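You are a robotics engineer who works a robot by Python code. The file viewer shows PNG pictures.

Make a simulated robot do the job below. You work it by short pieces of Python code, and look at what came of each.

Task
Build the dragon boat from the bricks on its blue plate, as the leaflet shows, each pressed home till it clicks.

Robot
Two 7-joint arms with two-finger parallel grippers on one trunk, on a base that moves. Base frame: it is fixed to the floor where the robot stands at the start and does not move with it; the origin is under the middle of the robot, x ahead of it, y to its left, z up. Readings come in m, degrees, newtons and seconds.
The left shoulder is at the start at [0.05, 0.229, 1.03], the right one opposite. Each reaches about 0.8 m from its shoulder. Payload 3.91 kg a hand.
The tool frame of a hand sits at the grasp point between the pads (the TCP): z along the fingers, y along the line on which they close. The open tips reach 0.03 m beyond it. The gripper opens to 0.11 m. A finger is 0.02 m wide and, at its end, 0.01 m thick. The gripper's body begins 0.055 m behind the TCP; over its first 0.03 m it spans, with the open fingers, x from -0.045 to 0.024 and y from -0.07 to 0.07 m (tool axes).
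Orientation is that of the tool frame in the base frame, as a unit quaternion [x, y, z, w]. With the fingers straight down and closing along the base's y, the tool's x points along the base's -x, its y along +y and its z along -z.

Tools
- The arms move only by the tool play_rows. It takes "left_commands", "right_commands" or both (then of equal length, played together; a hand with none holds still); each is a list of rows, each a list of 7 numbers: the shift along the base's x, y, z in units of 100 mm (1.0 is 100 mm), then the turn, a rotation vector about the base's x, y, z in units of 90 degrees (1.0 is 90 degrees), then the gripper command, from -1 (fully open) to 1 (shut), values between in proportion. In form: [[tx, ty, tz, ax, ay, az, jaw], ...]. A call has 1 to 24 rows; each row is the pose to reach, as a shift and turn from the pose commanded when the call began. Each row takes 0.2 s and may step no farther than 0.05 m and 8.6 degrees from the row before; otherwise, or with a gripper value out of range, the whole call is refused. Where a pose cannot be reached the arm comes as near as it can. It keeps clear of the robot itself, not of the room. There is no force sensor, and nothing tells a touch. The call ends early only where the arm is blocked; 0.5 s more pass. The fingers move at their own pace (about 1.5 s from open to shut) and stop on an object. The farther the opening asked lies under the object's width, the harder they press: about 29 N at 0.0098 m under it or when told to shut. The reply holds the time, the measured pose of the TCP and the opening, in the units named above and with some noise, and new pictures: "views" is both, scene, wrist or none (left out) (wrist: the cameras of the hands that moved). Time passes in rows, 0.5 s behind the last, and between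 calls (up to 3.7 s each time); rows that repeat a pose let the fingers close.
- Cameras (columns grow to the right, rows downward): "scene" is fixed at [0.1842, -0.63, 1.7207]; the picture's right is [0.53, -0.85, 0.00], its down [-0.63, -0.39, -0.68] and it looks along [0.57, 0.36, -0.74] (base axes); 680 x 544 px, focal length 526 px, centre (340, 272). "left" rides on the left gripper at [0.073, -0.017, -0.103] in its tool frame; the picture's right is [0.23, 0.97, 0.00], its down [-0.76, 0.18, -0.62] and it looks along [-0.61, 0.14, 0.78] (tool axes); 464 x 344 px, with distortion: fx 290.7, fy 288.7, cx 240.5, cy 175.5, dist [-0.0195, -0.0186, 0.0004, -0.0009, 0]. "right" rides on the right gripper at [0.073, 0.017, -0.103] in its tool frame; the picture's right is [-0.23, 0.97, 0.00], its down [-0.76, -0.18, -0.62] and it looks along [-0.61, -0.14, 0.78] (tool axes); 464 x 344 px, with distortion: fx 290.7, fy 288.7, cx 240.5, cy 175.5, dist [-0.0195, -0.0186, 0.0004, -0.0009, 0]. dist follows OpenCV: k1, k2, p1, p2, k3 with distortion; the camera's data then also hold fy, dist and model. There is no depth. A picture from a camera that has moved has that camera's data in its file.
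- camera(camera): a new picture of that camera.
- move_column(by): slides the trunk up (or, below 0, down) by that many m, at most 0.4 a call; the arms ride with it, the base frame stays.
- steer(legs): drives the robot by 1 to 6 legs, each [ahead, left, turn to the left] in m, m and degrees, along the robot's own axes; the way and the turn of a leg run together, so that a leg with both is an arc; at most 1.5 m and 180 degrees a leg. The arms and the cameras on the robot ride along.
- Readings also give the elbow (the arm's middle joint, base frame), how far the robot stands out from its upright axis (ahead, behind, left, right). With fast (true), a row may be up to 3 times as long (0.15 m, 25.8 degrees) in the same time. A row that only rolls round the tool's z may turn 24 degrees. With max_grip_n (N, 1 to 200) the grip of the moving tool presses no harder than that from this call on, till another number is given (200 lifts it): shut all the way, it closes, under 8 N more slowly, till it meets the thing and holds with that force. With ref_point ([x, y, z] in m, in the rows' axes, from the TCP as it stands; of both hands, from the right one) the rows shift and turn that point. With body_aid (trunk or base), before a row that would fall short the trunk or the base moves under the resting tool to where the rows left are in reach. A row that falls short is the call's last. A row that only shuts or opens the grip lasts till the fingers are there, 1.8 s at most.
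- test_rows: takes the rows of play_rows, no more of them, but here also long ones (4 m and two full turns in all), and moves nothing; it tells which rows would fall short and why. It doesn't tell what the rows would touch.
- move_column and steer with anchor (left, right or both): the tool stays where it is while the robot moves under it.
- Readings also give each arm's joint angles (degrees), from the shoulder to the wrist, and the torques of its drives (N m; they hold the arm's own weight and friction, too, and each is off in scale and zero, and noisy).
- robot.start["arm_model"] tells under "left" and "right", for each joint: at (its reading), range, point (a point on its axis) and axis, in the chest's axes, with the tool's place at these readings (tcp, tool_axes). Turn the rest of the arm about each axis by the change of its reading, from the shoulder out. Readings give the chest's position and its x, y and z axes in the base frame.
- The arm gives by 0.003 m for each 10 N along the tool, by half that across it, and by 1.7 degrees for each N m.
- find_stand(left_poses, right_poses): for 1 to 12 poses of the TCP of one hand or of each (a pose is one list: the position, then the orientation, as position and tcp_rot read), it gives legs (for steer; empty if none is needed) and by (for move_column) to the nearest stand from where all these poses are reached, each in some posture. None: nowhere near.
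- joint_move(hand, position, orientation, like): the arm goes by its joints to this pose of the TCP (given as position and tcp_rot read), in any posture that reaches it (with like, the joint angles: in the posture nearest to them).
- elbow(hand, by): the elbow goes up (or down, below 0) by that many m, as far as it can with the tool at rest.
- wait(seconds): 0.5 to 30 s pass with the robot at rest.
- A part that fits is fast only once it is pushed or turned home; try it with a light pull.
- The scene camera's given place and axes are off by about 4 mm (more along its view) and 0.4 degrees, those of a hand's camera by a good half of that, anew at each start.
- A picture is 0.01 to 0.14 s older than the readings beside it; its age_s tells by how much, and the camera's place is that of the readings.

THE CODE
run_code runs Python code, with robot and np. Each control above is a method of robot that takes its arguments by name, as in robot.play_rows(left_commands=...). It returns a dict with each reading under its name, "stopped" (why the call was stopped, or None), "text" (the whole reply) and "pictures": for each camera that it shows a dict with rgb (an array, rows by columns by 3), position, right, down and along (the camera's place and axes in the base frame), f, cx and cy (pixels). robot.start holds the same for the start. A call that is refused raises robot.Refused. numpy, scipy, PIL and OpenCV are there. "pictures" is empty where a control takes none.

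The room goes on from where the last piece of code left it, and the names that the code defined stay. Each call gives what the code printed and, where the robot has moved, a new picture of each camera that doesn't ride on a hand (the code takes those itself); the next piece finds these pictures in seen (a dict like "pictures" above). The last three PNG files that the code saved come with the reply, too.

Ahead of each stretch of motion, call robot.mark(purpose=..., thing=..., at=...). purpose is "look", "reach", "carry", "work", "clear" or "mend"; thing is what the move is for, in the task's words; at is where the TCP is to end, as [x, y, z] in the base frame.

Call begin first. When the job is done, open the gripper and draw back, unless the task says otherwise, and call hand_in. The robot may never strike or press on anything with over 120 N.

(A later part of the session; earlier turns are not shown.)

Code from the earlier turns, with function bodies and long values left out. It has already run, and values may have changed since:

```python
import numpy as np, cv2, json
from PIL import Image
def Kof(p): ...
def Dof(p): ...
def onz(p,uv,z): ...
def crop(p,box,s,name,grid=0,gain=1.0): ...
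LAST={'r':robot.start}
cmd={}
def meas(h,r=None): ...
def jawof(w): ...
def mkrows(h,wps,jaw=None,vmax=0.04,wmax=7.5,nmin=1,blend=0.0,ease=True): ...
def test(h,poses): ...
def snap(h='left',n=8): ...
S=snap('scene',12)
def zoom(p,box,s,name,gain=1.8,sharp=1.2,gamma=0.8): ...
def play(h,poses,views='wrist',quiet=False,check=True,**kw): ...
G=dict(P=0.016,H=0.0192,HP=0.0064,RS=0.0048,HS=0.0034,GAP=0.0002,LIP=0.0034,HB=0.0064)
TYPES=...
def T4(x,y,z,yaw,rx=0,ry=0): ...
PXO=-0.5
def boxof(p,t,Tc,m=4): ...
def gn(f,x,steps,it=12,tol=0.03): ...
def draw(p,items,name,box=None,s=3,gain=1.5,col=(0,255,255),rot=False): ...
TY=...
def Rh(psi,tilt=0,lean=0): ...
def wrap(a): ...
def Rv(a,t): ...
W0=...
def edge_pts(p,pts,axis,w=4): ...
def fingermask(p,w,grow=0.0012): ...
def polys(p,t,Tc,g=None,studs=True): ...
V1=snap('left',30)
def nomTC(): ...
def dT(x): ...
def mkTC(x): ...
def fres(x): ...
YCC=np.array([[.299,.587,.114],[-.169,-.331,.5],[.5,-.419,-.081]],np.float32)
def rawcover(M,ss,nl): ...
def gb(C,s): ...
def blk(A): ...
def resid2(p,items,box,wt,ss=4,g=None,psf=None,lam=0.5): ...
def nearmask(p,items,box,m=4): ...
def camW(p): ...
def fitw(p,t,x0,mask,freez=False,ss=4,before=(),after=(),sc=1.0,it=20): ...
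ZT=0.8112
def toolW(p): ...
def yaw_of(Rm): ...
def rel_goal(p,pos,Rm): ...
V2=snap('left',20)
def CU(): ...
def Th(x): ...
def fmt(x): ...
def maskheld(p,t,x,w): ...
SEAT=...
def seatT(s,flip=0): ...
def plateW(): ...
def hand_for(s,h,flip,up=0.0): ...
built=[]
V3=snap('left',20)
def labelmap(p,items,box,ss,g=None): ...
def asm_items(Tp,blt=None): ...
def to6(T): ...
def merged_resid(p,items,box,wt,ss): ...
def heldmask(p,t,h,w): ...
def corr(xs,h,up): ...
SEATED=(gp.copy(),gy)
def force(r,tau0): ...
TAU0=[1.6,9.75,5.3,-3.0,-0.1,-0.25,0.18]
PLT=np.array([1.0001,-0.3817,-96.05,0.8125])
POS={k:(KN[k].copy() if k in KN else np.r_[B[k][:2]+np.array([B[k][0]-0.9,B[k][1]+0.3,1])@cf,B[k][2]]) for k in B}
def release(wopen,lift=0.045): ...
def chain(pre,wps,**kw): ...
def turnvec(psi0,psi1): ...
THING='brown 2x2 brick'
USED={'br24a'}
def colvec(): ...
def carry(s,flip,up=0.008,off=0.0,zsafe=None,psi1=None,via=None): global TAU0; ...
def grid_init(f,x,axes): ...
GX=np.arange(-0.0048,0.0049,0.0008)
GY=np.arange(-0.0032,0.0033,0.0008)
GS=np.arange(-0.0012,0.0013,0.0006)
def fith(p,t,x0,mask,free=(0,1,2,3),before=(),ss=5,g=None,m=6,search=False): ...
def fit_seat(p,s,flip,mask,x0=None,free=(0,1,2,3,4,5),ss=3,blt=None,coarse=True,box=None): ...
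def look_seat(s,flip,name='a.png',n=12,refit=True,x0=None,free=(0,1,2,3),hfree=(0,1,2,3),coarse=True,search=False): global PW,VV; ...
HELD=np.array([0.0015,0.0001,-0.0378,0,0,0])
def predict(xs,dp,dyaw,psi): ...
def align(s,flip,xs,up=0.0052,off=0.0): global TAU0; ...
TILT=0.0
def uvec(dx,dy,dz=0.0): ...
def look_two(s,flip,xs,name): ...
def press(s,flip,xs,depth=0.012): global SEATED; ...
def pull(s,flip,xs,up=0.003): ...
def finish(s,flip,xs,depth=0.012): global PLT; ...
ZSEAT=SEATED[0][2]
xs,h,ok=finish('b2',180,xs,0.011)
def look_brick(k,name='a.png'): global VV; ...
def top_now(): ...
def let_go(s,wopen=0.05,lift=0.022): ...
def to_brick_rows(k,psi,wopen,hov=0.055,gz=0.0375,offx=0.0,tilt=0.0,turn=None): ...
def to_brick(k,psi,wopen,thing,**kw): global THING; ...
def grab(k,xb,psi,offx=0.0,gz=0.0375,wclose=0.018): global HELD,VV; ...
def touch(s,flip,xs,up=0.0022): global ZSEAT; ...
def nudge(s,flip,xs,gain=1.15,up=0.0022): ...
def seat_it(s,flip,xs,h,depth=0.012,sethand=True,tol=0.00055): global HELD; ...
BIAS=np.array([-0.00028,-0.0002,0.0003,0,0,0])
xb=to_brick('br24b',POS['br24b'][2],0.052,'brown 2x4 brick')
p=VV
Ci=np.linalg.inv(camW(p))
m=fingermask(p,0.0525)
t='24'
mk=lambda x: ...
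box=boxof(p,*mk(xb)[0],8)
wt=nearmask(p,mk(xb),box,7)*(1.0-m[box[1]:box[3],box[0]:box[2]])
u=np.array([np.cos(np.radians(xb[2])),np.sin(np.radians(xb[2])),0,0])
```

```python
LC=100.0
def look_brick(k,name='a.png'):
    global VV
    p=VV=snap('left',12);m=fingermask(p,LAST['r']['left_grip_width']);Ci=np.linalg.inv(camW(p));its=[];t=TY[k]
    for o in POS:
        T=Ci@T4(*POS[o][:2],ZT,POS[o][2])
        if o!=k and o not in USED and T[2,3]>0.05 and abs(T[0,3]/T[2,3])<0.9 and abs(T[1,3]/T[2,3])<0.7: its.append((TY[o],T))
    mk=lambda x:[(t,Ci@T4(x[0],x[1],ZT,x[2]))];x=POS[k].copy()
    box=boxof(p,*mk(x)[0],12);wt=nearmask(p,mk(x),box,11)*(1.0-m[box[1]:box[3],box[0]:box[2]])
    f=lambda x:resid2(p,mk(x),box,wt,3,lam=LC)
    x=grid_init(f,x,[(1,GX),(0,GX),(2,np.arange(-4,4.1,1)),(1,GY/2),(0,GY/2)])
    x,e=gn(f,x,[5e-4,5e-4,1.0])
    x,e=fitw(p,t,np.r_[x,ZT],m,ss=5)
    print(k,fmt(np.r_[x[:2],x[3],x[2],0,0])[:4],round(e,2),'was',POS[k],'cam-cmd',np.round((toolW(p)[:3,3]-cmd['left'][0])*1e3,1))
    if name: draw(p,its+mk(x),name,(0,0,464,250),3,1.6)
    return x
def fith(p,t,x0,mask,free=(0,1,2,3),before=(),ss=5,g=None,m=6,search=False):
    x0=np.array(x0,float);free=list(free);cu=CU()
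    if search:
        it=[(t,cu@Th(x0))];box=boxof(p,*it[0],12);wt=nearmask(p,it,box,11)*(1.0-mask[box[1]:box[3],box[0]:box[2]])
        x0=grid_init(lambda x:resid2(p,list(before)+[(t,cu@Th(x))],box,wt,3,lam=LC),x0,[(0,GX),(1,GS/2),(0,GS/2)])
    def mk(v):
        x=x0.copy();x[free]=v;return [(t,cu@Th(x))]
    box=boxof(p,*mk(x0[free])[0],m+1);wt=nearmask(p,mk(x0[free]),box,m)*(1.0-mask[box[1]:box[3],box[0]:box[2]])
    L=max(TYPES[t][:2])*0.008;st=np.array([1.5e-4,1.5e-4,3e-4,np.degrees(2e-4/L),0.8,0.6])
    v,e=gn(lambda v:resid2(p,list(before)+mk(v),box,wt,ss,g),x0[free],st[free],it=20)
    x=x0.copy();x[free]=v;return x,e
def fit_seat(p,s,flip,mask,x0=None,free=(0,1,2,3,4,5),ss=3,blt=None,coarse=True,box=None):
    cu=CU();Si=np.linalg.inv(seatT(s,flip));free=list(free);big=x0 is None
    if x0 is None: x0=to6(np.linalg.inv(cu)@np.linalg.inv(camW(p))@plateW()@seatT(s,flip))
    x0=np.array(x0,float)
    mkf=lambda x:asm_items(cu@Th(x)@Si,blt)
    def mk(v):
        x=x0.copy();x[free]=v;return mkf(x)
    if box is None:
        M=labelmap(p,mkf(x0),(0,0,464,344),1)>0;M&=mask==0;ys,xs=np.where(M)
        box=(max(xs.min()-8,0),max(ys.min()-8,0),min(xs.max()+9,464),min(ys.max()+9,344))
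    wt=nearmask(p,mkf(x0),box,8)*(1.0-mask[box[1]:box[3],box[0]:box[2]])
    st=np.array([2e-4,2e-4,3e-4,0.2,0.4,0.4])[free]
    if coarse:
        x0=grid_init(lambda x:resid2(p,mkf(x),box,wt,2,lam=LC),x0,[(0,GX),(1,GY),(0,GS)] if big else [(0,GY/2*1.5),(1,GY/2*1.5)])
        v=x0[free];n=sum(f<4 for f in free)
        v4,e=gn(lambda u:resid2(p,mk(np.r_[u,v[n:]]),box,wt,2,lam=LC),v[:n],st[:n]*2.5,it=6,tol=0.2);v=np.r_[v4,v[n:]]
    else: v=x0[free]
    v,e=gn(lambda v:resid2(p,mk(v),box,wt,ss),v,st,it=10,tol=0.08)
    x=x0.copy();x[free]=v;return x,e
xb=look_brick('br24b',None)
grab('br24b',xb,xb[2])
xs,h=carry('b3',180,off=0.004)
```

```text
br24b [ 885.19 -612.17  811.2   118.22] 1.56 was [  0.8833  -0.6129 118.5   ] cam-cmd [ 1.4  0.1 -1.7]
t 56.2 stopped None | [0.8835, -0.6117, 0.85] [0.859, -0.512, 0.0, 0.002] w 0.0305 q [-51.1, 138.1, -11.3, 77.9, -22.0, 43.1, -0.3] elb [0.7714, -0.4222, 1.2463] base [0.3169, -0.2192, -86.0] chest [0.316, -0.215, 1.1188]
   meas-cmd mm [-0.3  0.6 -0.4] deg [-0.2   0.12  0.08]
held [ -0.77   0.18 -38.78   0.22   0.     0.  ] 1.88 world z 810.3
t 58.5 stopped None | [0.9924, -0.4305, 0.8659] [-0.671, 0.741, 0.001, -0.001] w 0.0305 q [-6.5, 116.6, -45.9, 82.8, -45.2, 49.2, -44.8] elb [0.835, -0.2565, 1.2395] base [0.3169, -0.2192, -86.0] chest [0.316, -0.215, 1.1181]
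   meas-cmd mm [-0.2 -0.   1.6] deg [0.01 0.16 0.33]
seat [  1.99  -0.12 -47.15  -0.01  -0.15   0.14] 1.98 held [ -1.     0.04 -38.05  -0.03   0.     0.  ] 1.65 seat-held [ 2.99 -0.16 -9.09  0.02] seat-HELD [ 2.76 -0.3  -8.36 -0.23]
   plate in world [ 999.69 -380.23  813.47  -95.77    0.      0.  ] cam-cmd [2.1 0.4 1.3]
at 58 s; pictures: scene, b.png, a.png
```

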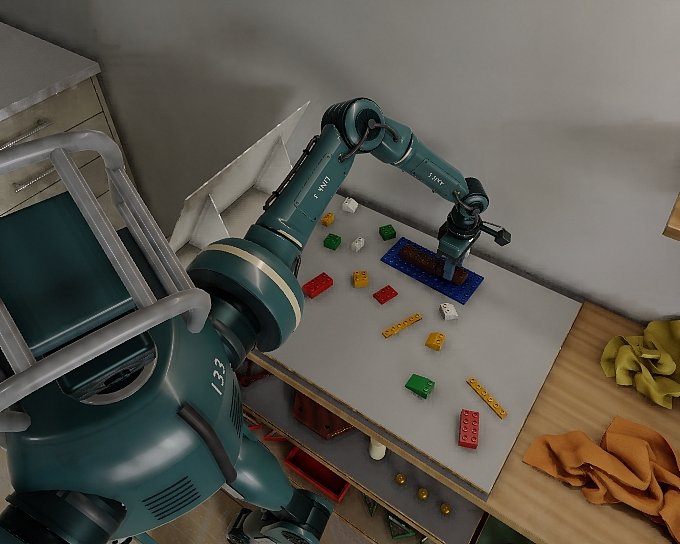

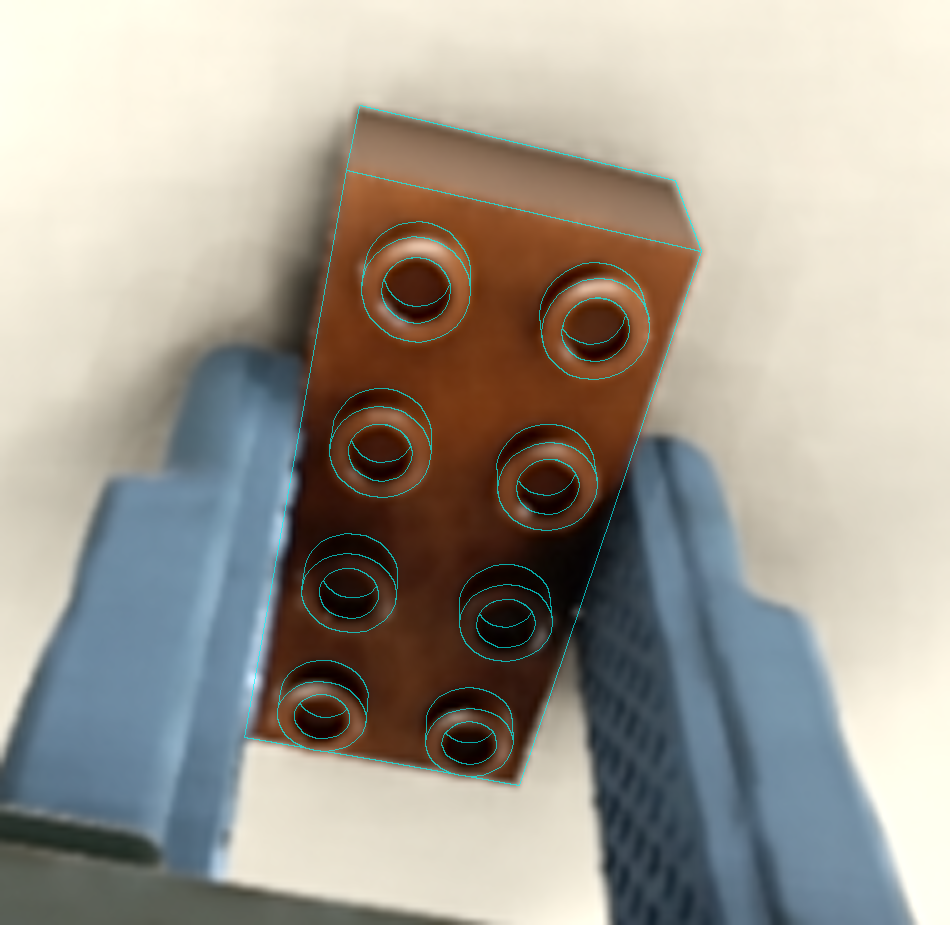

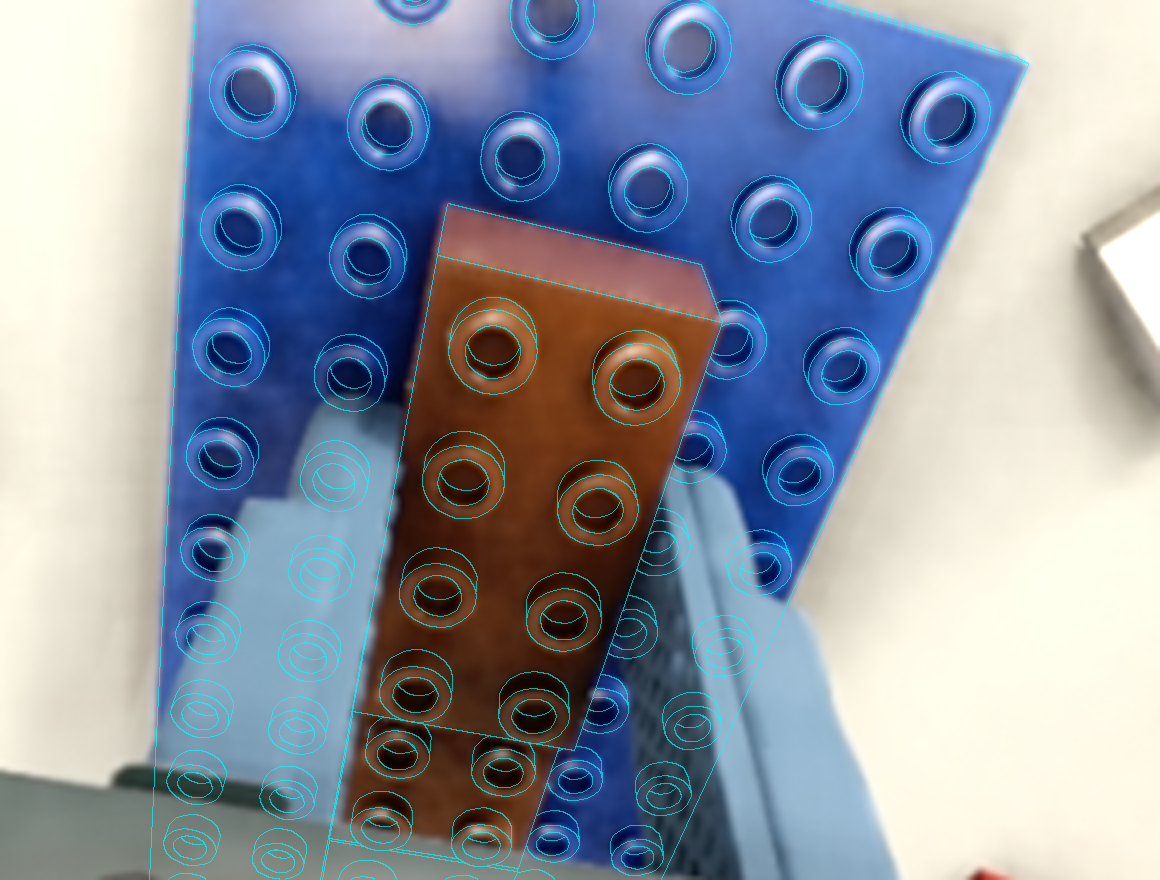

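```python
xs,h,ok=seat_it('b3',180,xs,(h+HELD)/2,depth=0.013)
```

```text
touch: F [-1.1  1.1  4.4]
seat [ -0.83  -0.12 -41.66   0.19  -0.15   0.14] 1.93 held [ -0.91   0.09 -38.3    0.06   0.     0.  ] 1.55 seat-held [ 0.08 -0.21 -3.36  0.13] seat-HELD [ 0.05 -0.23 -3.24  0.09]
   plate in world [ 999.96 -379.82  811.81  -95.95    0.21   -0.13] cam-cmd [1.9 0.6 1.1]
pressed: F [-3.9  0.4 22.7] meas-cmd [-0.6 -0.2 13.2]
seat [ -0.84  -0.08 -38.13   0.11  -0.15   0.14] 1.83 held [ -0.87   0.12 -38.17   0.05   0.     0.  ] 1.56 seat-held [ 0.03 -0.2   0.04  0.06] seat-HELD [ 0.04 -0.19  0.29  0.01]
   plate in world [ 998.18 -380.59  812.57  -96.01    0.23   -0.12] cam-cmd [ 0.1 -0.4 13.5]
pulled: F [-2.4  1.1 -1.4] meas-cmd [-0.4  0.6 -0.9]
seat [ -0.83  -0.09 -38.12   0.13  -0.15   0.14] 1.93 held [ -0.89   0.1  -38.12   0.08   0.     0.  ] 1.59 seat-held [ 0.05 -0.19 -0.    0.05] seat-HELD [ 0.05 -0.21  0.29  0.03]
   plate in world [ 999.94 -380.4   812.84  -96.17    0.09   -0.3 ] cam-cmd [ 1.8 -0.  -2. ]
HOLDS plate rose mm 0.3
at 61 s; pictures: scene, a.png, b.png, c.png
```

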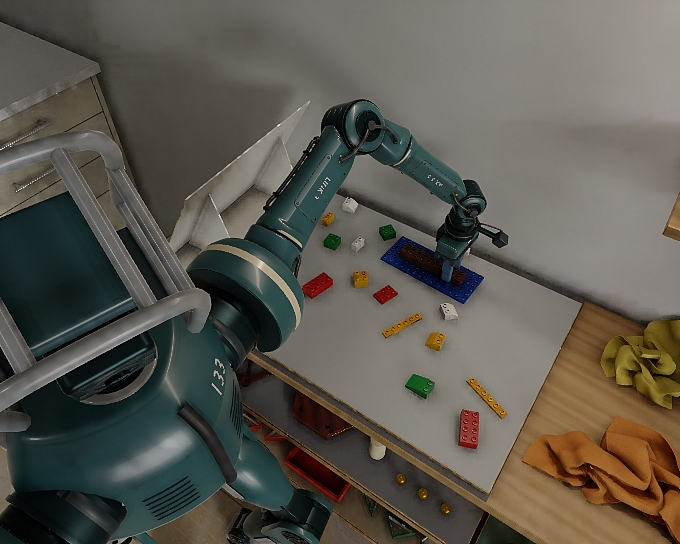

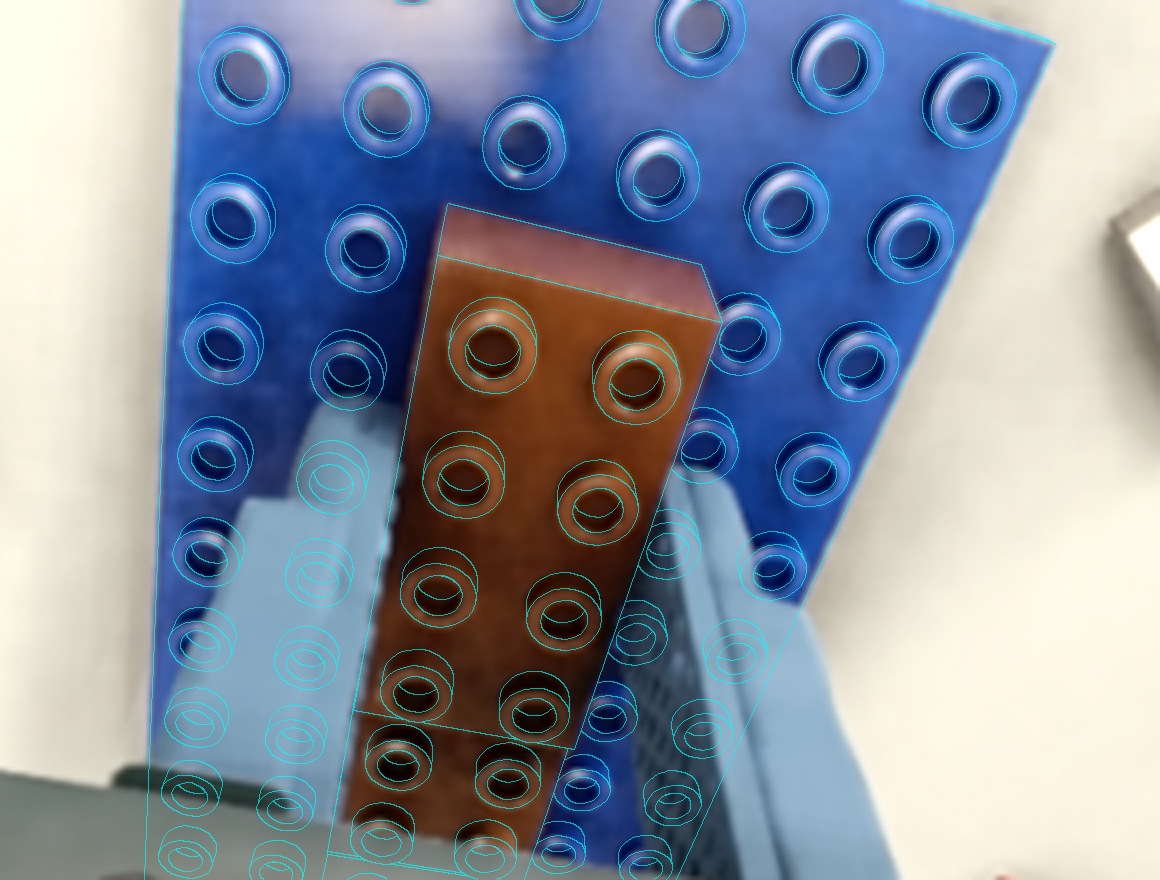

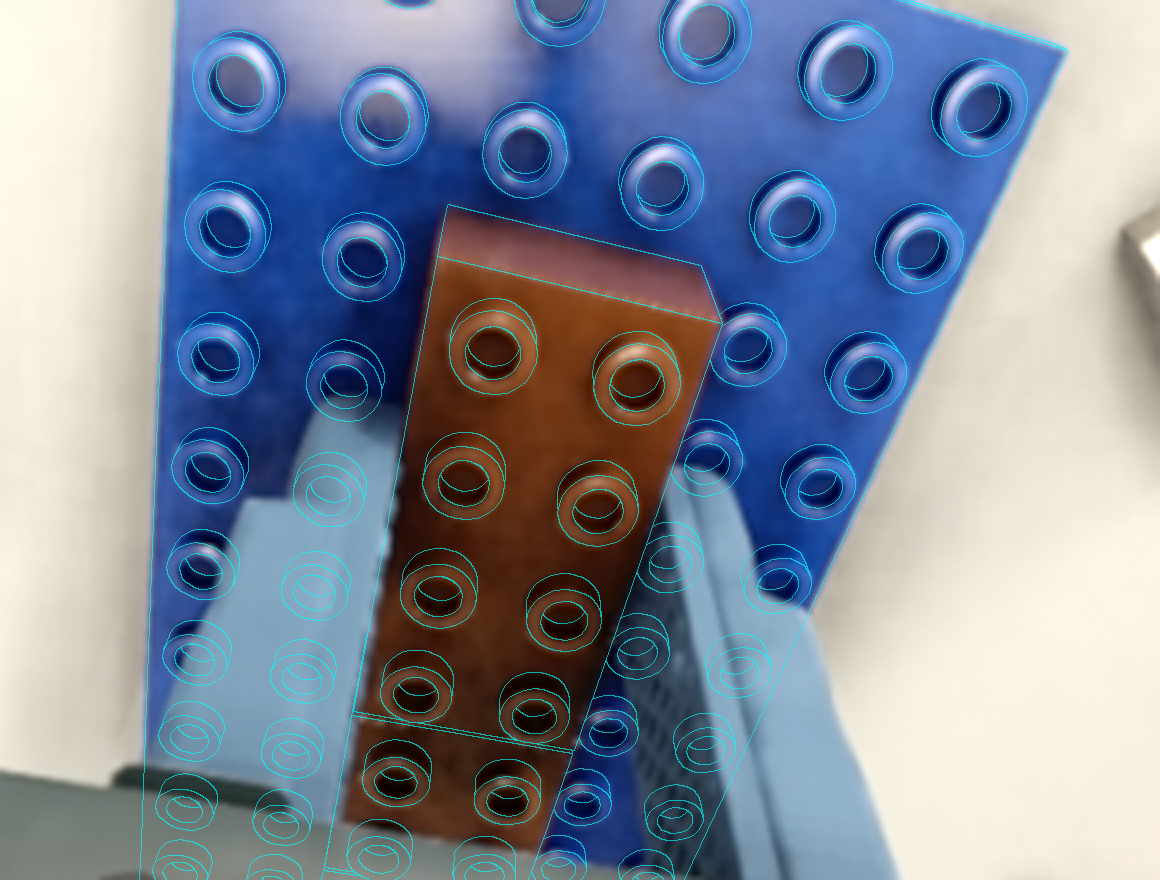

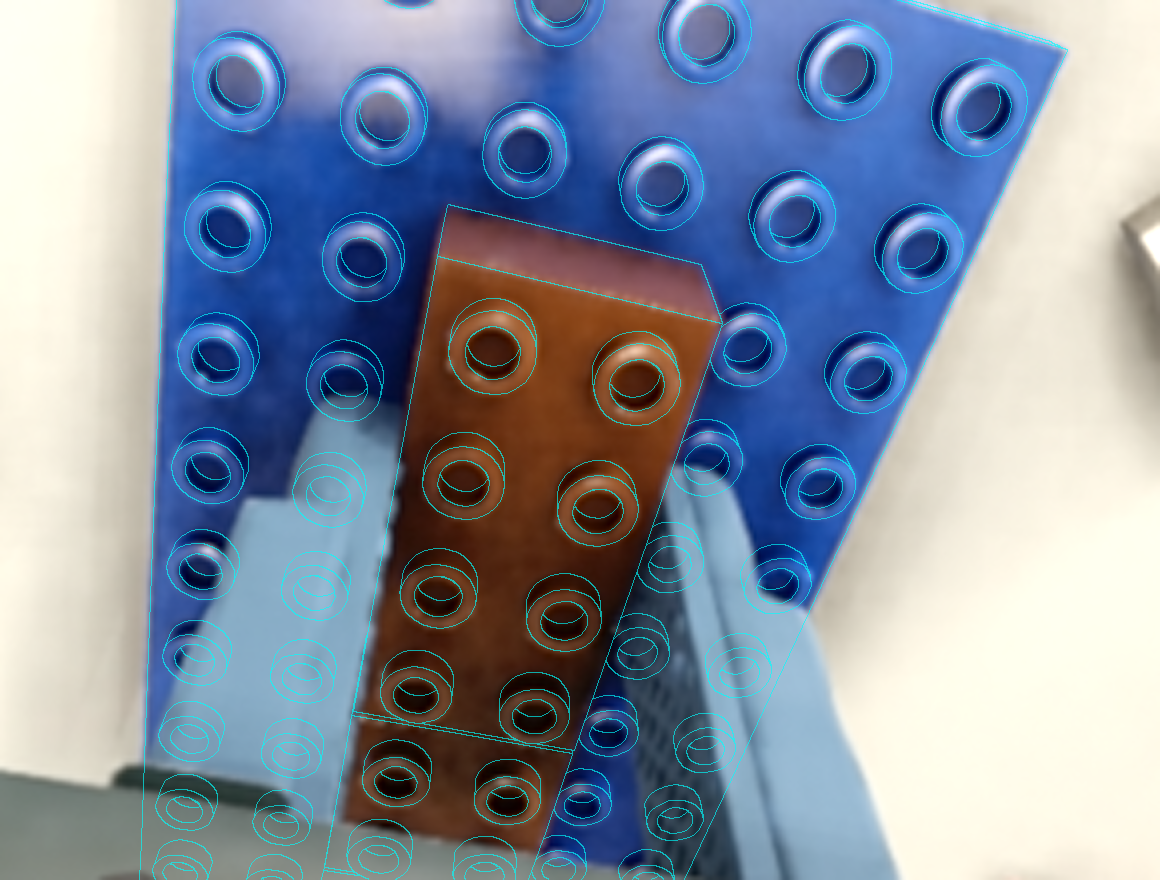

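```python
V4=snap('left',20)
ims=[]
for p in (W0,V1,V2,V3,V4):
    ims.append(crop(p,(0,0,180,200),3,'a.png',20,1.5))
Image.fromarray(np.vstack([np.hstack(ims[:3]),np.hstack(ims[3:]+[0*ims[0]])])).save('a.png')
def onzc(p,uv,z):
    T=camW(p);n=cv2.undistortPoints(np.array([[uv]],float)-PXO,Kof(p),Dof(p)).ravel();d=T[:3,:3]@np.r_[n,1];return T[:3,3]+d*(z-T[2,3])/d[2]
for nm,p,rows in (('V3',V3,(10,100,170)),('V4',V4,(10,100,170))):
    for v in rows: print(nm,v,(p['f32']@YCC[0])[v,0:100:2].round().astype(int).tolist())
```

```text
V3 10 [75, 65, 60, 58, 55, 46, 45, 45, 41, 41, 61, 70, 73, 74, 75, 77, 78, 76, 75, 75, 76, 75, 73, 69, 65, 62, 60, 99, 123, 133, 134, 135, 136, 136, 137, 138, 139, 140, 140, 140, 141, 140, 140, 140, 139, 139, 139, 139, 139, 139]
V3 100 [130, 128, 126, 122, 120, 117, 116, 116, 113, 109, 100, 94, 89, 83, 71, 58, 52, 46, 46, 46, 65, 69, 71, 74, 74, 74, 73, 74, 74, 72, 70, 66, 63, 59, 78, 115, 130, 133, 135, 135, 136, 136, 137, 138, 138, 138, 138, 138, 138, 138]
V3 170 [138, 138, 137, 136, 136, 136, 136, 135, 134, 134, 133, 133, 131, 128, 126, 123, 122, 121, 117, 109, 103, 98, 93, 85, 75, 63, 55, 47, 51, 66, 68, 68, 69, 70, 72, 71, 70, 69, 64, 59, 60, 109, 128, 130, 132, 132, 132, 133, 132, 134]
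V4 10 [69, 70, 74, 75, 76, 77, 79, 78, 75, 74, 74, 72, 70, 68, 64, 61, 64, 106, 128, 132, 133, 134, 135, 136, 136, 137, 138, 139, 140, 140, 140, 139, 140, 139, 140, 141, 141, 141, 141, 141, 141, 141, 141, 141, 141, 141, 141, 141, 142, 142]
V4 100 [110, 107, 98, 91, 87, 82, 77, 63, 55, 47, 45, 49, 58, 67, 69, 68, 69, 68, 92, 161, 164, 158, 158, 159, 159, 167, 173, 173, 164, 160, 153, 158, 163, 167, 161, 139, 138, 136, 133, 130, 127, 123, 118, 111, 99, 95, 102, 111, 116, 119]
V4 170 [130, 128, 126, 123, 120, 117, 110, 105, 101, 99, 96, 93, 81, 72, 67, 63, 61, 58, 56, 55, 49, 50, 67, 71, 72, 72, 73, 76, 77, 76, 75, 72, 68, 63, 85, 124, 132, 134, 135, 136, 137, 138, 139, 139, 140, 140, 139, 139, 139, 139]
at 61 s; pictures: a.png
```

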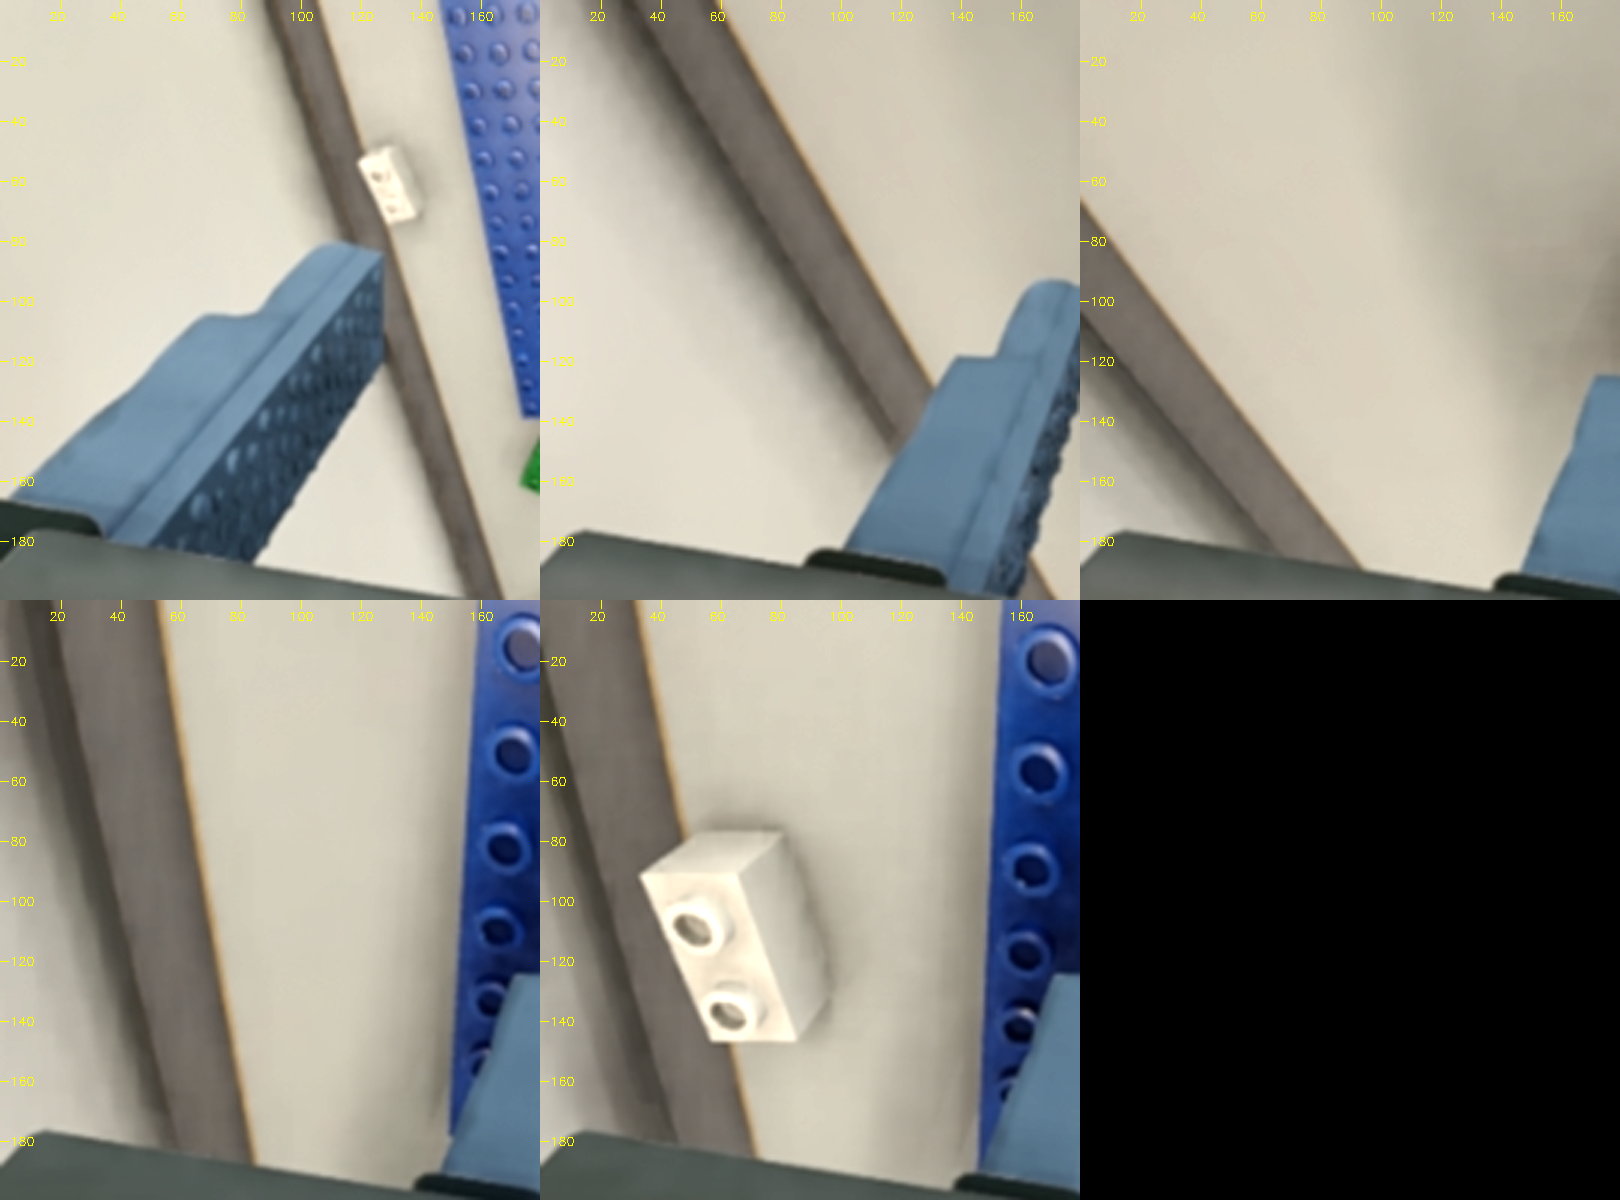

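```python
def onzc(p,uv,z):
    T=camW(p);n=cv2.undistortPoints(np.array([[uv]],float)-PXO,Kof(p),Dof(p)).ravel();d=T[:3,:3]@np.r_[n,1];return T[:3,3]+d*(z-T[2,3])/d[2]
print('mat edge',[onzc(V3,uv,ZT)[:2] for uv in ((54,10),(69,100),(81,170))],[onzc(V4,uv,ZT)[:2] for uv in ((33.5,10),(68.5,170))],[onzc(V2,uv,ZT)[:2] for uv in ((1,68),(94,188))])
for z in (ZT,ZT-0.005,ZT-0.01):
    print('shelf edge',z,[onzc(V3,uv,z)[:2] for uv in ((19.5,10),(39.5,100),(57,170))],[onzc(V4,uv,z)[:2] for uv in ((24,100),(43.3,170))],[onzc(V2,uv,z)[:2] for uv in ((1,106),(72,184))],[onzc(W0,uv,z)[:2] for uv in ((94,10),(151,180))])
for z in (0.0,0.05,0.08,0.1): print('skirting',z,onz(S,np.array([[156,234.5],[163,238]]),z)[:,:2].tolist())
print(POS['wslopeA'],POS['w12b'],fitw(V4,'12',np.r_[POS['w12b'],ZT],fingermask(V4,0.031),sc=3))
```

```text
mat edge [array([ 1.1004, -0.3712]), array([ 1.1032, -0.3231]), array([ 1.1068, -0.2702])] [array([ 1.0951, -0.4685]), array([ 1.1006, -0.3731])] [array([ 1.0841, -0.6543]), array([ 1.0883, -0.5711])]
shelf edge 0.8112 [array([ 1.1179, -0.3696]), array([ 1.1207, -0.321 ]), array([ 1.1237, -0.2679])] [array([ 1.1139, -0.4212]), array([ 1.1175, -0.3711])] [array([ 1.1006, -0.6381]), array([ 1.1   , -0.5788])] [array([ 1.1146, -0.4939]), array([ 1.1336, -0.1807])]
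shelf edge 0.8062 [array([ 1.1212, -0.3684]), array([ 1.1241, -0.3183]), array([ 1.1272, -0.2635])] [array([ 1.1176, -0.4186]), array([ 1.1213, -0.3668])] [array([ 1.1057, -0.6374]), array([ 1.105, -0.576])] [array([ 1.1169, -0.4935]), array([ 1.1361, -0.1768])]
shelf edge 0.8012 [array([ 1.1245, -0.3673]), array([ 1.1275, -0.3156]), array([ 1.1307, -0.2592])] [array([ 1.1214, -0.4159]), array([ 1.1252, -0.3625])] [array([ 1.1107, -0.6367]), array([ 1.1101, -0.5733])] [array([ 1.1192, -0.4931]), array([ 1.1386, -0.173 ])]
skirting 0.0 [[1.2642222341247098, 1.0720502836355816], [1.264350205215576, 1.02656657412754]]
skirting 0.05 [[1.2328390111885585, 1.0225922060033512], [1.232963263702948, 0.9784301594670078]]
skirting 0.08 [[1.2140090774268677, 0.9929173594240129], [1.2141310987953713, 0.9495483106706891]]
skirting 0.1 [[1.201455788252407, 0.9731341283711207], [1.20157632219032, 0.9302937448064762]]
[  1.0891  -0.1044 281.4647] [ 1.0902 -0.4171  7.7282] (array([ 1.0893, -0.4183,  5.3684,  0.8112]), np.float64(4.150852109861207))
at 61 s; pictures: none, as the robot has not moved
```

```python
BIAS=np.array([-0.00018,-0.0002,0.00025,0,0,0])
def wallx(y): return 1.121+0.056*(y+0.37)
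let_go('b3',0.05)
xb=to_brick('wslopeB',POS['wslopeB'][2]+180,0.05,'white slope',hov=0.05)
```

```text
t 65.0 stopped None | [0.8996, -0.4656, 0.8987] [0.924, -0.382, 0.0, 0.0] w 0.0504 q [-18.3, 136.3, -41.1, 102.5, -28.8, 36.8, 9.3] elb [0.7767, -0.3138, 1.3156] base [0.3169, -0.2192, -86.0] chest [0.3161, -0.2153, 1.1182]
   meas-cmd mm [-0.4  1.2  0. ] deg [0.  0.  0.1]
wslopeB [ 900.7  -465.38  811.2   -45.51] 2.3 was [  0.9     -0.4668 -45.0272] cam-cmd [-0.1  2.6 -1.1]
at 65 s; pictures: scene, a.png
```

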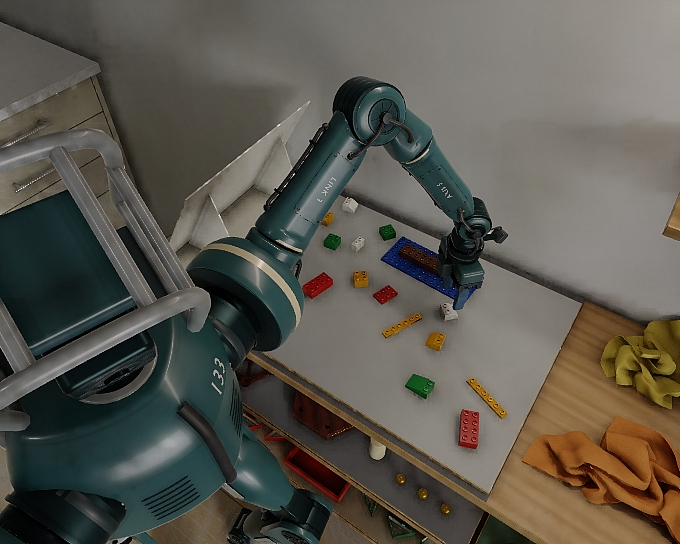

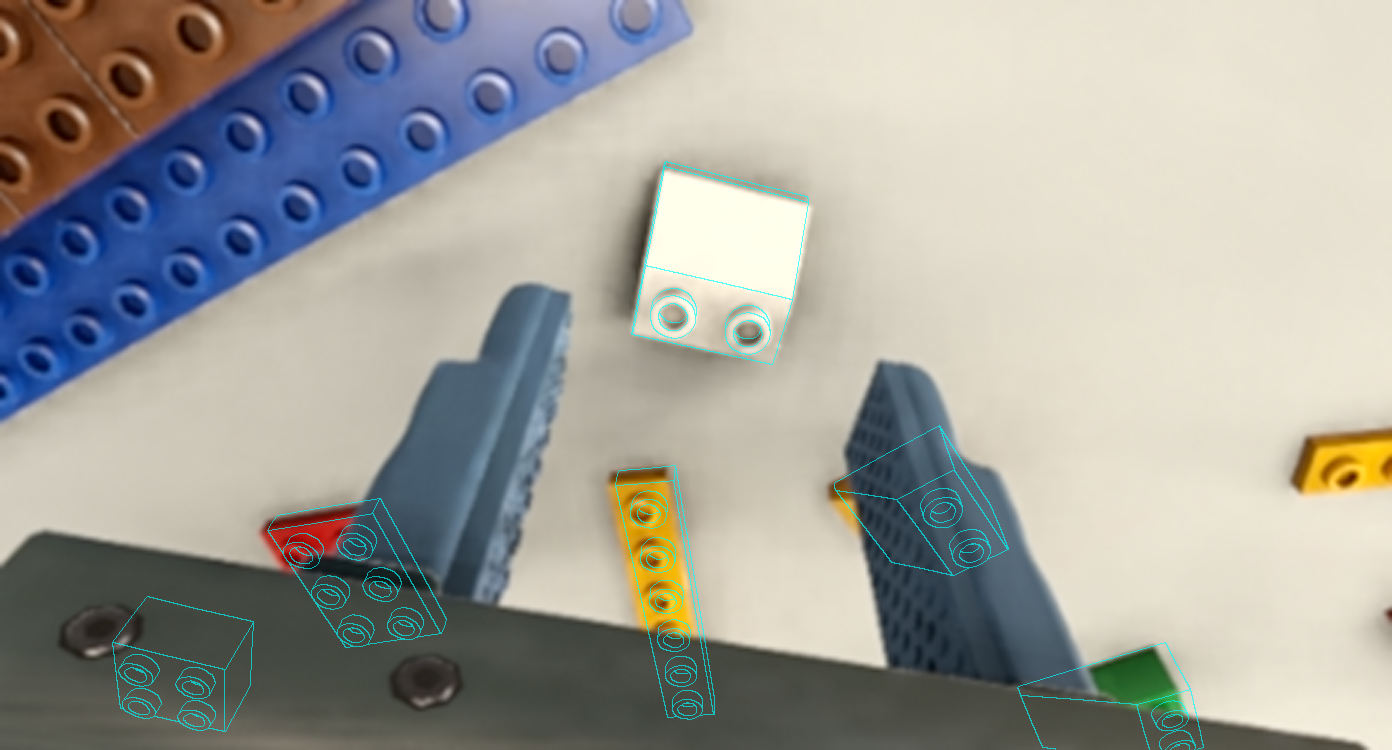

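```python
_fs=fit_seat
def fit_seat(p,s,flip,mask,x0=None,**kw):
    x,e=_fs(p,s,flip,mask,x0,**kw);x[3]=HELD[3]+wrap(x[3]-HELD[3]);return x,e
_draw=draw
def draw(p,items,name,box=None,s=3,gain=1.5,**kw):
    g=min(gain,235/np.percentile(p['f32'][:200].max(-1),99.5)) if gain>1 else gain
    return _draw(p,items,name,box,s,max(g,1.0),**kw)
grab('wslopeB',xb,xb[2]+180,offx=0.002,gz=0.0365)
xs,h=carry('wH',0,off=0.002)
```

```text
t 66.6 stopped None | [0.899, -0.4655, 0.8478] [0.922, -0.387, 0.001, 0.001] w 0.0304 q [-26.2, 131.3, -37.6, 100.9, -31.1, 30.7, 10.6] elb [0.797, -0.33, 1.2843] base [0.3169, -0.2192, -86.0] chest [0.316, -0.2153, 1.1182]
   meas-cmd mm [-0.4  1.  -1. ] deg [-0.15 -0.06 -0.06]
held [   0.15   -0.05  -39.76 -178.7     0.      0.  ] 1.98 world z 808.3
t 69.3 stopped None | [0.9579, -0.4728, 0.8661] [-0.66, 0.751, 0.001, -0.002] w 0.0304 q [-14.9, 118.5, -35.0, 86.8, -47.4, 47.9, -37.4] elb [0.832, -0.2785, 1.2458] base [0.3169, -0.2192, -86.0] chest [0.3174, -0.2141, 1.1186]
   meas-cmd mm [0.4 1.7 0.8] deg [-0.07  0.25  0.08]
seat [   0.43    0.65  -46.5  -178.81    0.2     0.06] 1.96 held [  -2.95   -0.24  -35.15 -179.39    0.      0.  ] 1.82 seat-held [  3.37   0.89 -11.35   0.57] seat-HELD [ 0.28  0.69 -6.74 -0.11]
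   plate in world [ 999.74 -380.85  812.76  -96.16   -0.      0.  ] cam-cmd [ 0.8  1.2 -1. ]
at 69 s; pictures: scene, b.png, a.png
```

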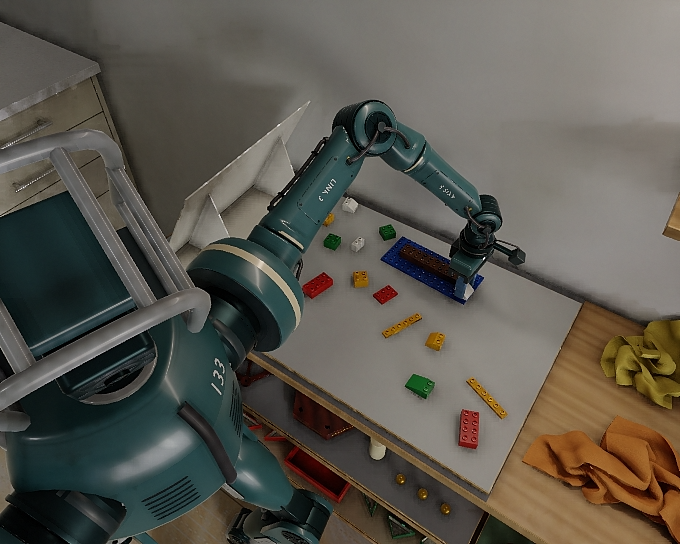

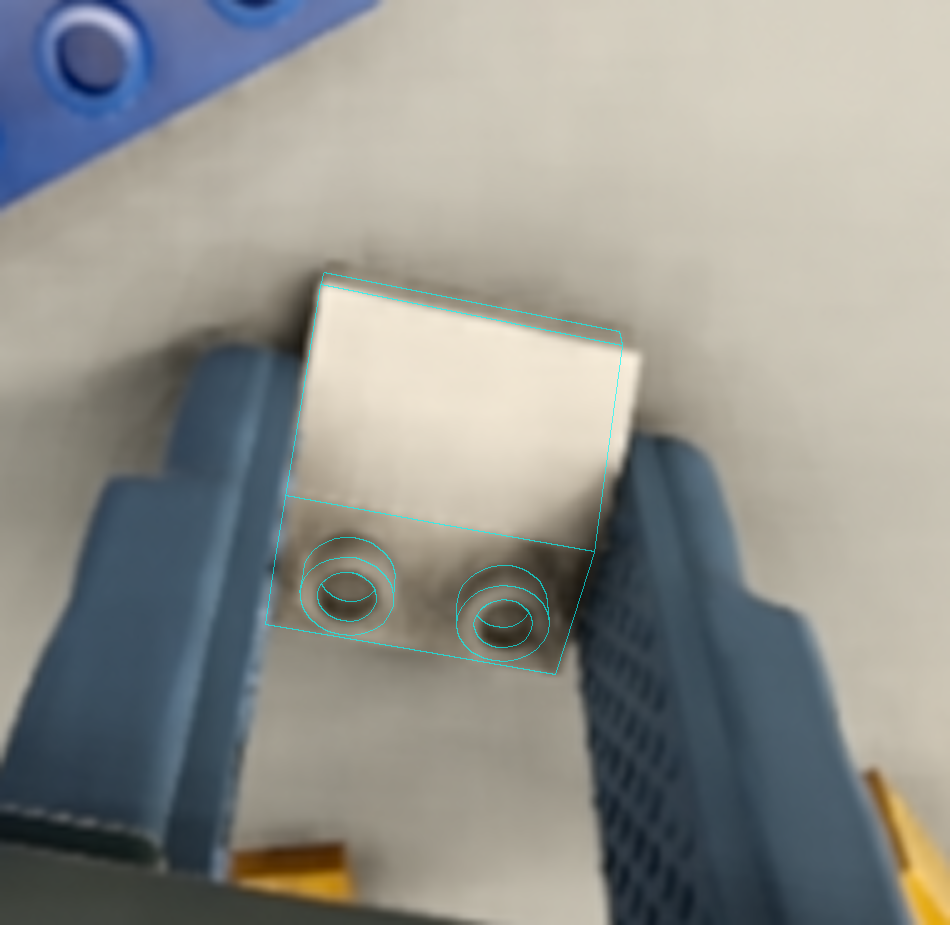

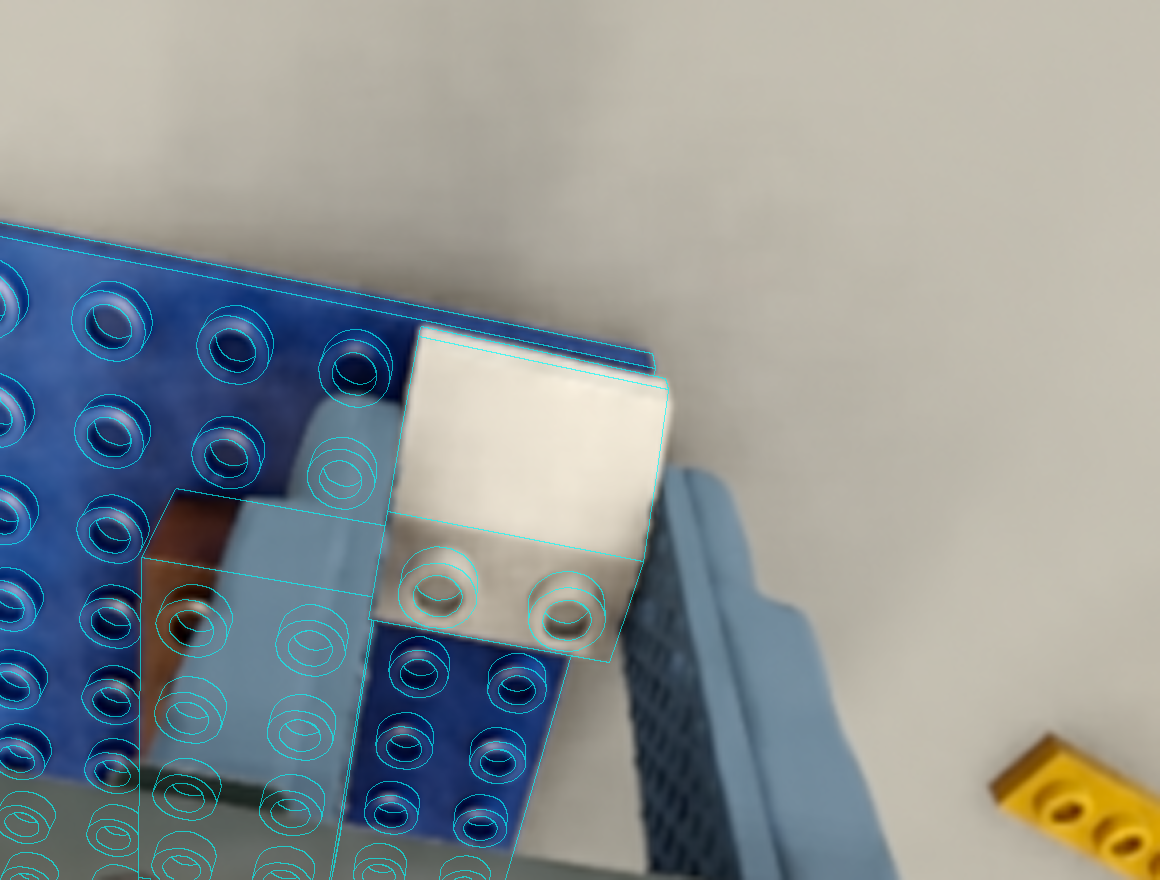

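```python
p=VV=snap('left',30);its=asm_items(CU()@Th(xs)@np.linalg.inv(seatT('wH',0)));m=fingermask(p,0.036,0.0003);cu=CU()
h0=np.array([-0.002,0.0001,-0.0368,180,0,0]);it=[('s2',cu@Th(h0))];box=boxof(p,*it[0],8);wt=nearmask(p,it,box,7)*(1.0-m[box[1]:box[3],box[0]:box[2]])
for z in (-0.0358,-0.0368,-0.0378):
  for lam in (10,0.5):
    f=lambda v:resid2(p,its+[('s2',cu@Th([v[0],v[1],z,v[2],0,0]))],box,wt,5,dict(G,LIP=v[3]),lam=lam)
    v,e=gn(f,[-0.002-0.55*(z+0.0368),0.0001,180,0.005] if lam==10 else v,[2e-4,2e-4,0.5,7e-4],it=20);print(z,lam,np.round(v*[1e3,1e3,1,1e3],2),round(e,3))
zoom(p,(185,65,305,180),10,'a.png',gain=1.2,sharp=0.5,gamma=1.3)
```

```text
-0.0358 10 [ -2.66  -0.15 180.64   7.86] 3.634
-0.0358 0.5 [ -2.64  -0.17 180.79   7.92] 1.988
-0.0368 10 [ -2.14  -0.17 180.59  10.25] 3.886
-0.0368 0.5 [ -2.1   -0.08 181.24  10.64] 2.266
-0.0378 10 [ -1.63  -0.04 180.78  10.79] 4.284
-0.0378 0.5 [ -1.62  -0.02 181.22  11.36] 2.69
at 69 s; pictures: a.png
```

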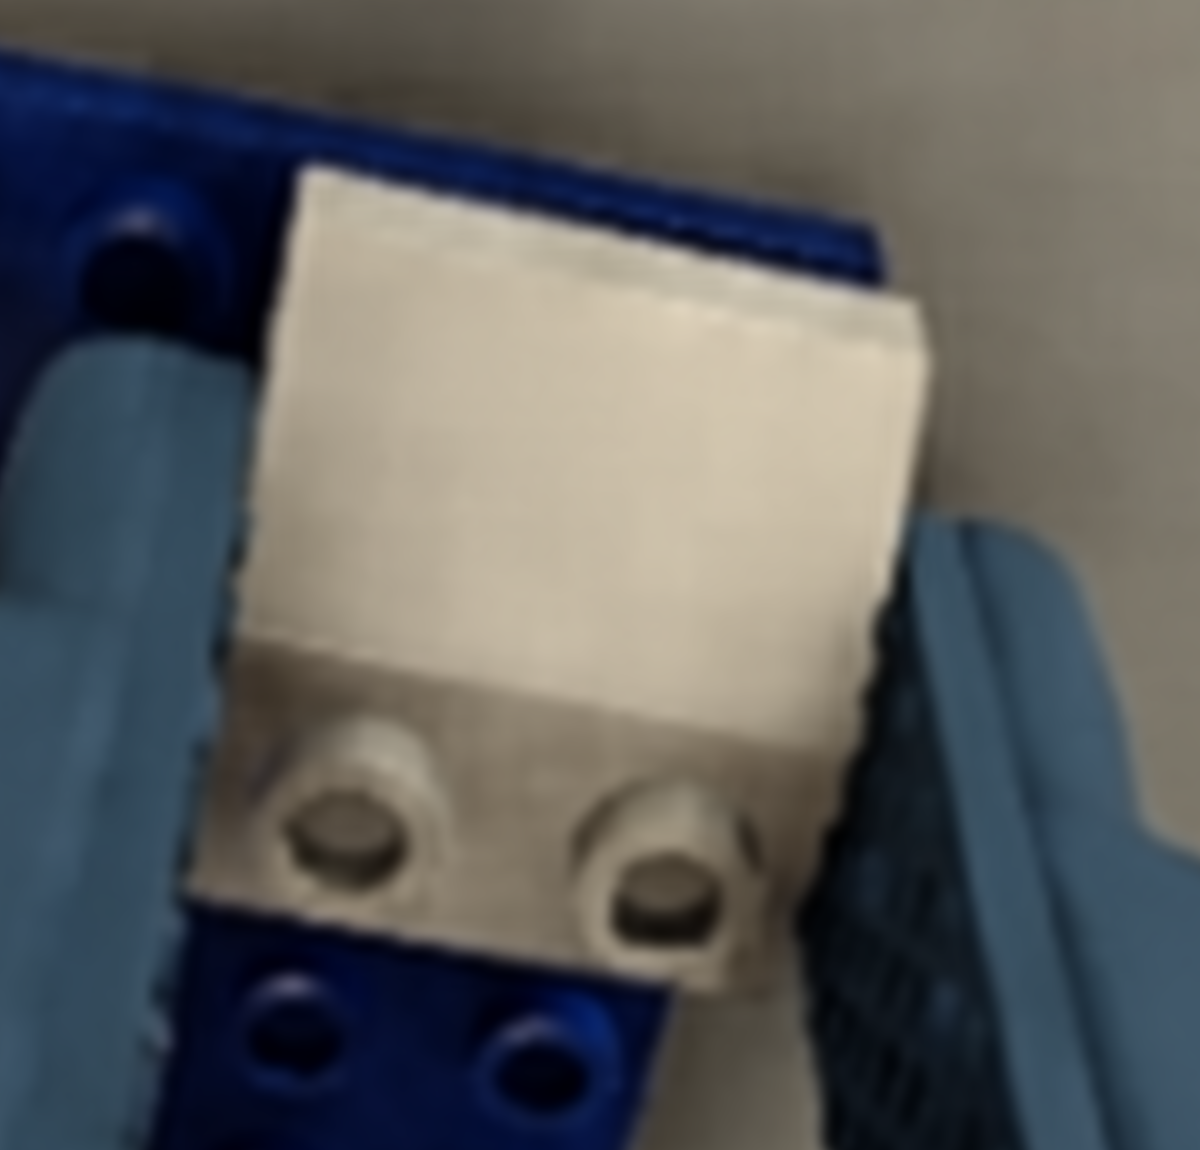

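```python
G['LIP']=0.0062
def fithz(p,t,h0,z,before=(),w=0.0305,search=False,fixyaw=False):
    """held pose with its height fixed; the outline's bloom is a free parameter"""
    cu=CU();h0=np.array(h0,float);dz=z-h0[2];h0[:3]+=[-0.53*dz,-0.09*dz,dz];m=fingermask(p,w+0.003,0.0005)
    gap=lambda v:dict(G,GAP=v)
    it=[(t,cu@Th(h0))];box=boxof(p,*it[0],9);wt=nearmask(p,it,box,8)*(1.0-m[box[1]:box[3],box[0]:box[2]])
    L=max(TYPES[t][:2])*0.008
    f=lambda v,lam,ss:resid2(p,list(before)+[(t,cu@Th([v[0],v[1],z,h0[3] if fixyaw else v[2],h0[4],h0[5]]))],box,wt,ss,gap(v[3]),lam=lam)
    v=np.array([h0[0],h0[1],h0[3],0.0002]);st=np.array([1.5e-4,1.5e-4,np.degrees(2e-4/L),1.5e-4])
    if search: v=grid_init(lambda v:f(v,LC,3),v,[(0,GX),(1,GS/2),(0,GS/2)])
    v,e=gn(lambda v:f(v,20,4),v,st*1.7,it=8);v,e=gn(lambda v:f(v,0.5,5),v,st,it=15)
    return np.array([v[0],v[1],z,h0[3] if fixyaw else v[2],h0[4],h0[5]]),e,v[3]
def look_seat(s,flip,name='a.png',n=12,x0=None,free=(0,1,2,3),coarse=True,search=False,hz=None):
    global VV,PW
    p=VV=snap('left',n);w=LAST['r']['left_grip_width'];t=SEAT[s][0]
    xs,e=fit_seat(p,s,flip,heldmask(p,t,HELD,w),x0,free=free,coarse=coarse)
    its=asm_items(CU()@Th(xs)@np.linalg.inv(seatT(s,flip)))
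    h,e2,gp_=fithz(p,t,HELD,HELD[2] if hz is None else xs[2]+hz,its,w,search)
    PW=to6(camW(p)@its[0][1])
    print('  seat',fmt(xs)[:4],round(e,2),'held',fmt(h)[:4],round(e2,2),'gap %.2f'%(gp_*1e3),'seat-held',fmt(xs-h)[:4],'| plate',fmt(PW)[:4])
    if name: draw(p,its+[(t,CU()@Th(h))],name,(110,0,400,220),4,1.8)
    return xs,h
def touch(s,flip,xs,up=0.0018):
    global ZSEAT,HELD
    gp,gy=corr(xs-BIAS,HELD,0.0);ZSEAT=gp[2];j=cmd['left'][2];R_=Rh(gy,TILT);z0=cmd['left'][0][2]-gp[2]
    r=play('left',[(gp+[0,0,dz],R_,j) for dz in (max(0.0058,z0*0.75),0.0052,up)],quiet=True)
    print('touch: F',force(r,TAU0))
    return look_seat(s,flip,x0=np.r_[(HELD+BIAS)[:4],xs[4:]]+[0,0,-0.0035,0,0,0])
HELD,e,g_=fithz(p,'s2',[-0.002,0.0001,-0.0364,180,0,0],-0.0364,its);print(fmt(HELD),e,g_)
xs[3]=HELD[3]+wrap(xs[3]-HELD[3])
HELD[3]=180+0.4*(HELD[3]-180)
xs,h=touch('wH',0,xs)
```

```text
[ -2.23  -0.03 -36.4  180.4    0.     0.  ] 1.8298518066783955 0.0001594574544772003
touch: F [1.  1.2 4.6]
  seat [ -0.35   0.51 -40.22 180.37] 1.81 held [ -2.25  -0.07 -36.4  180.4 ] 1.71 gap 0.14 seat-held [ 1.9   0.58 -3.82 -0.02] | plate [ 999.35 -380.12  812.48  -96.09]
at 70 s; pictures: scene, a.png
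```

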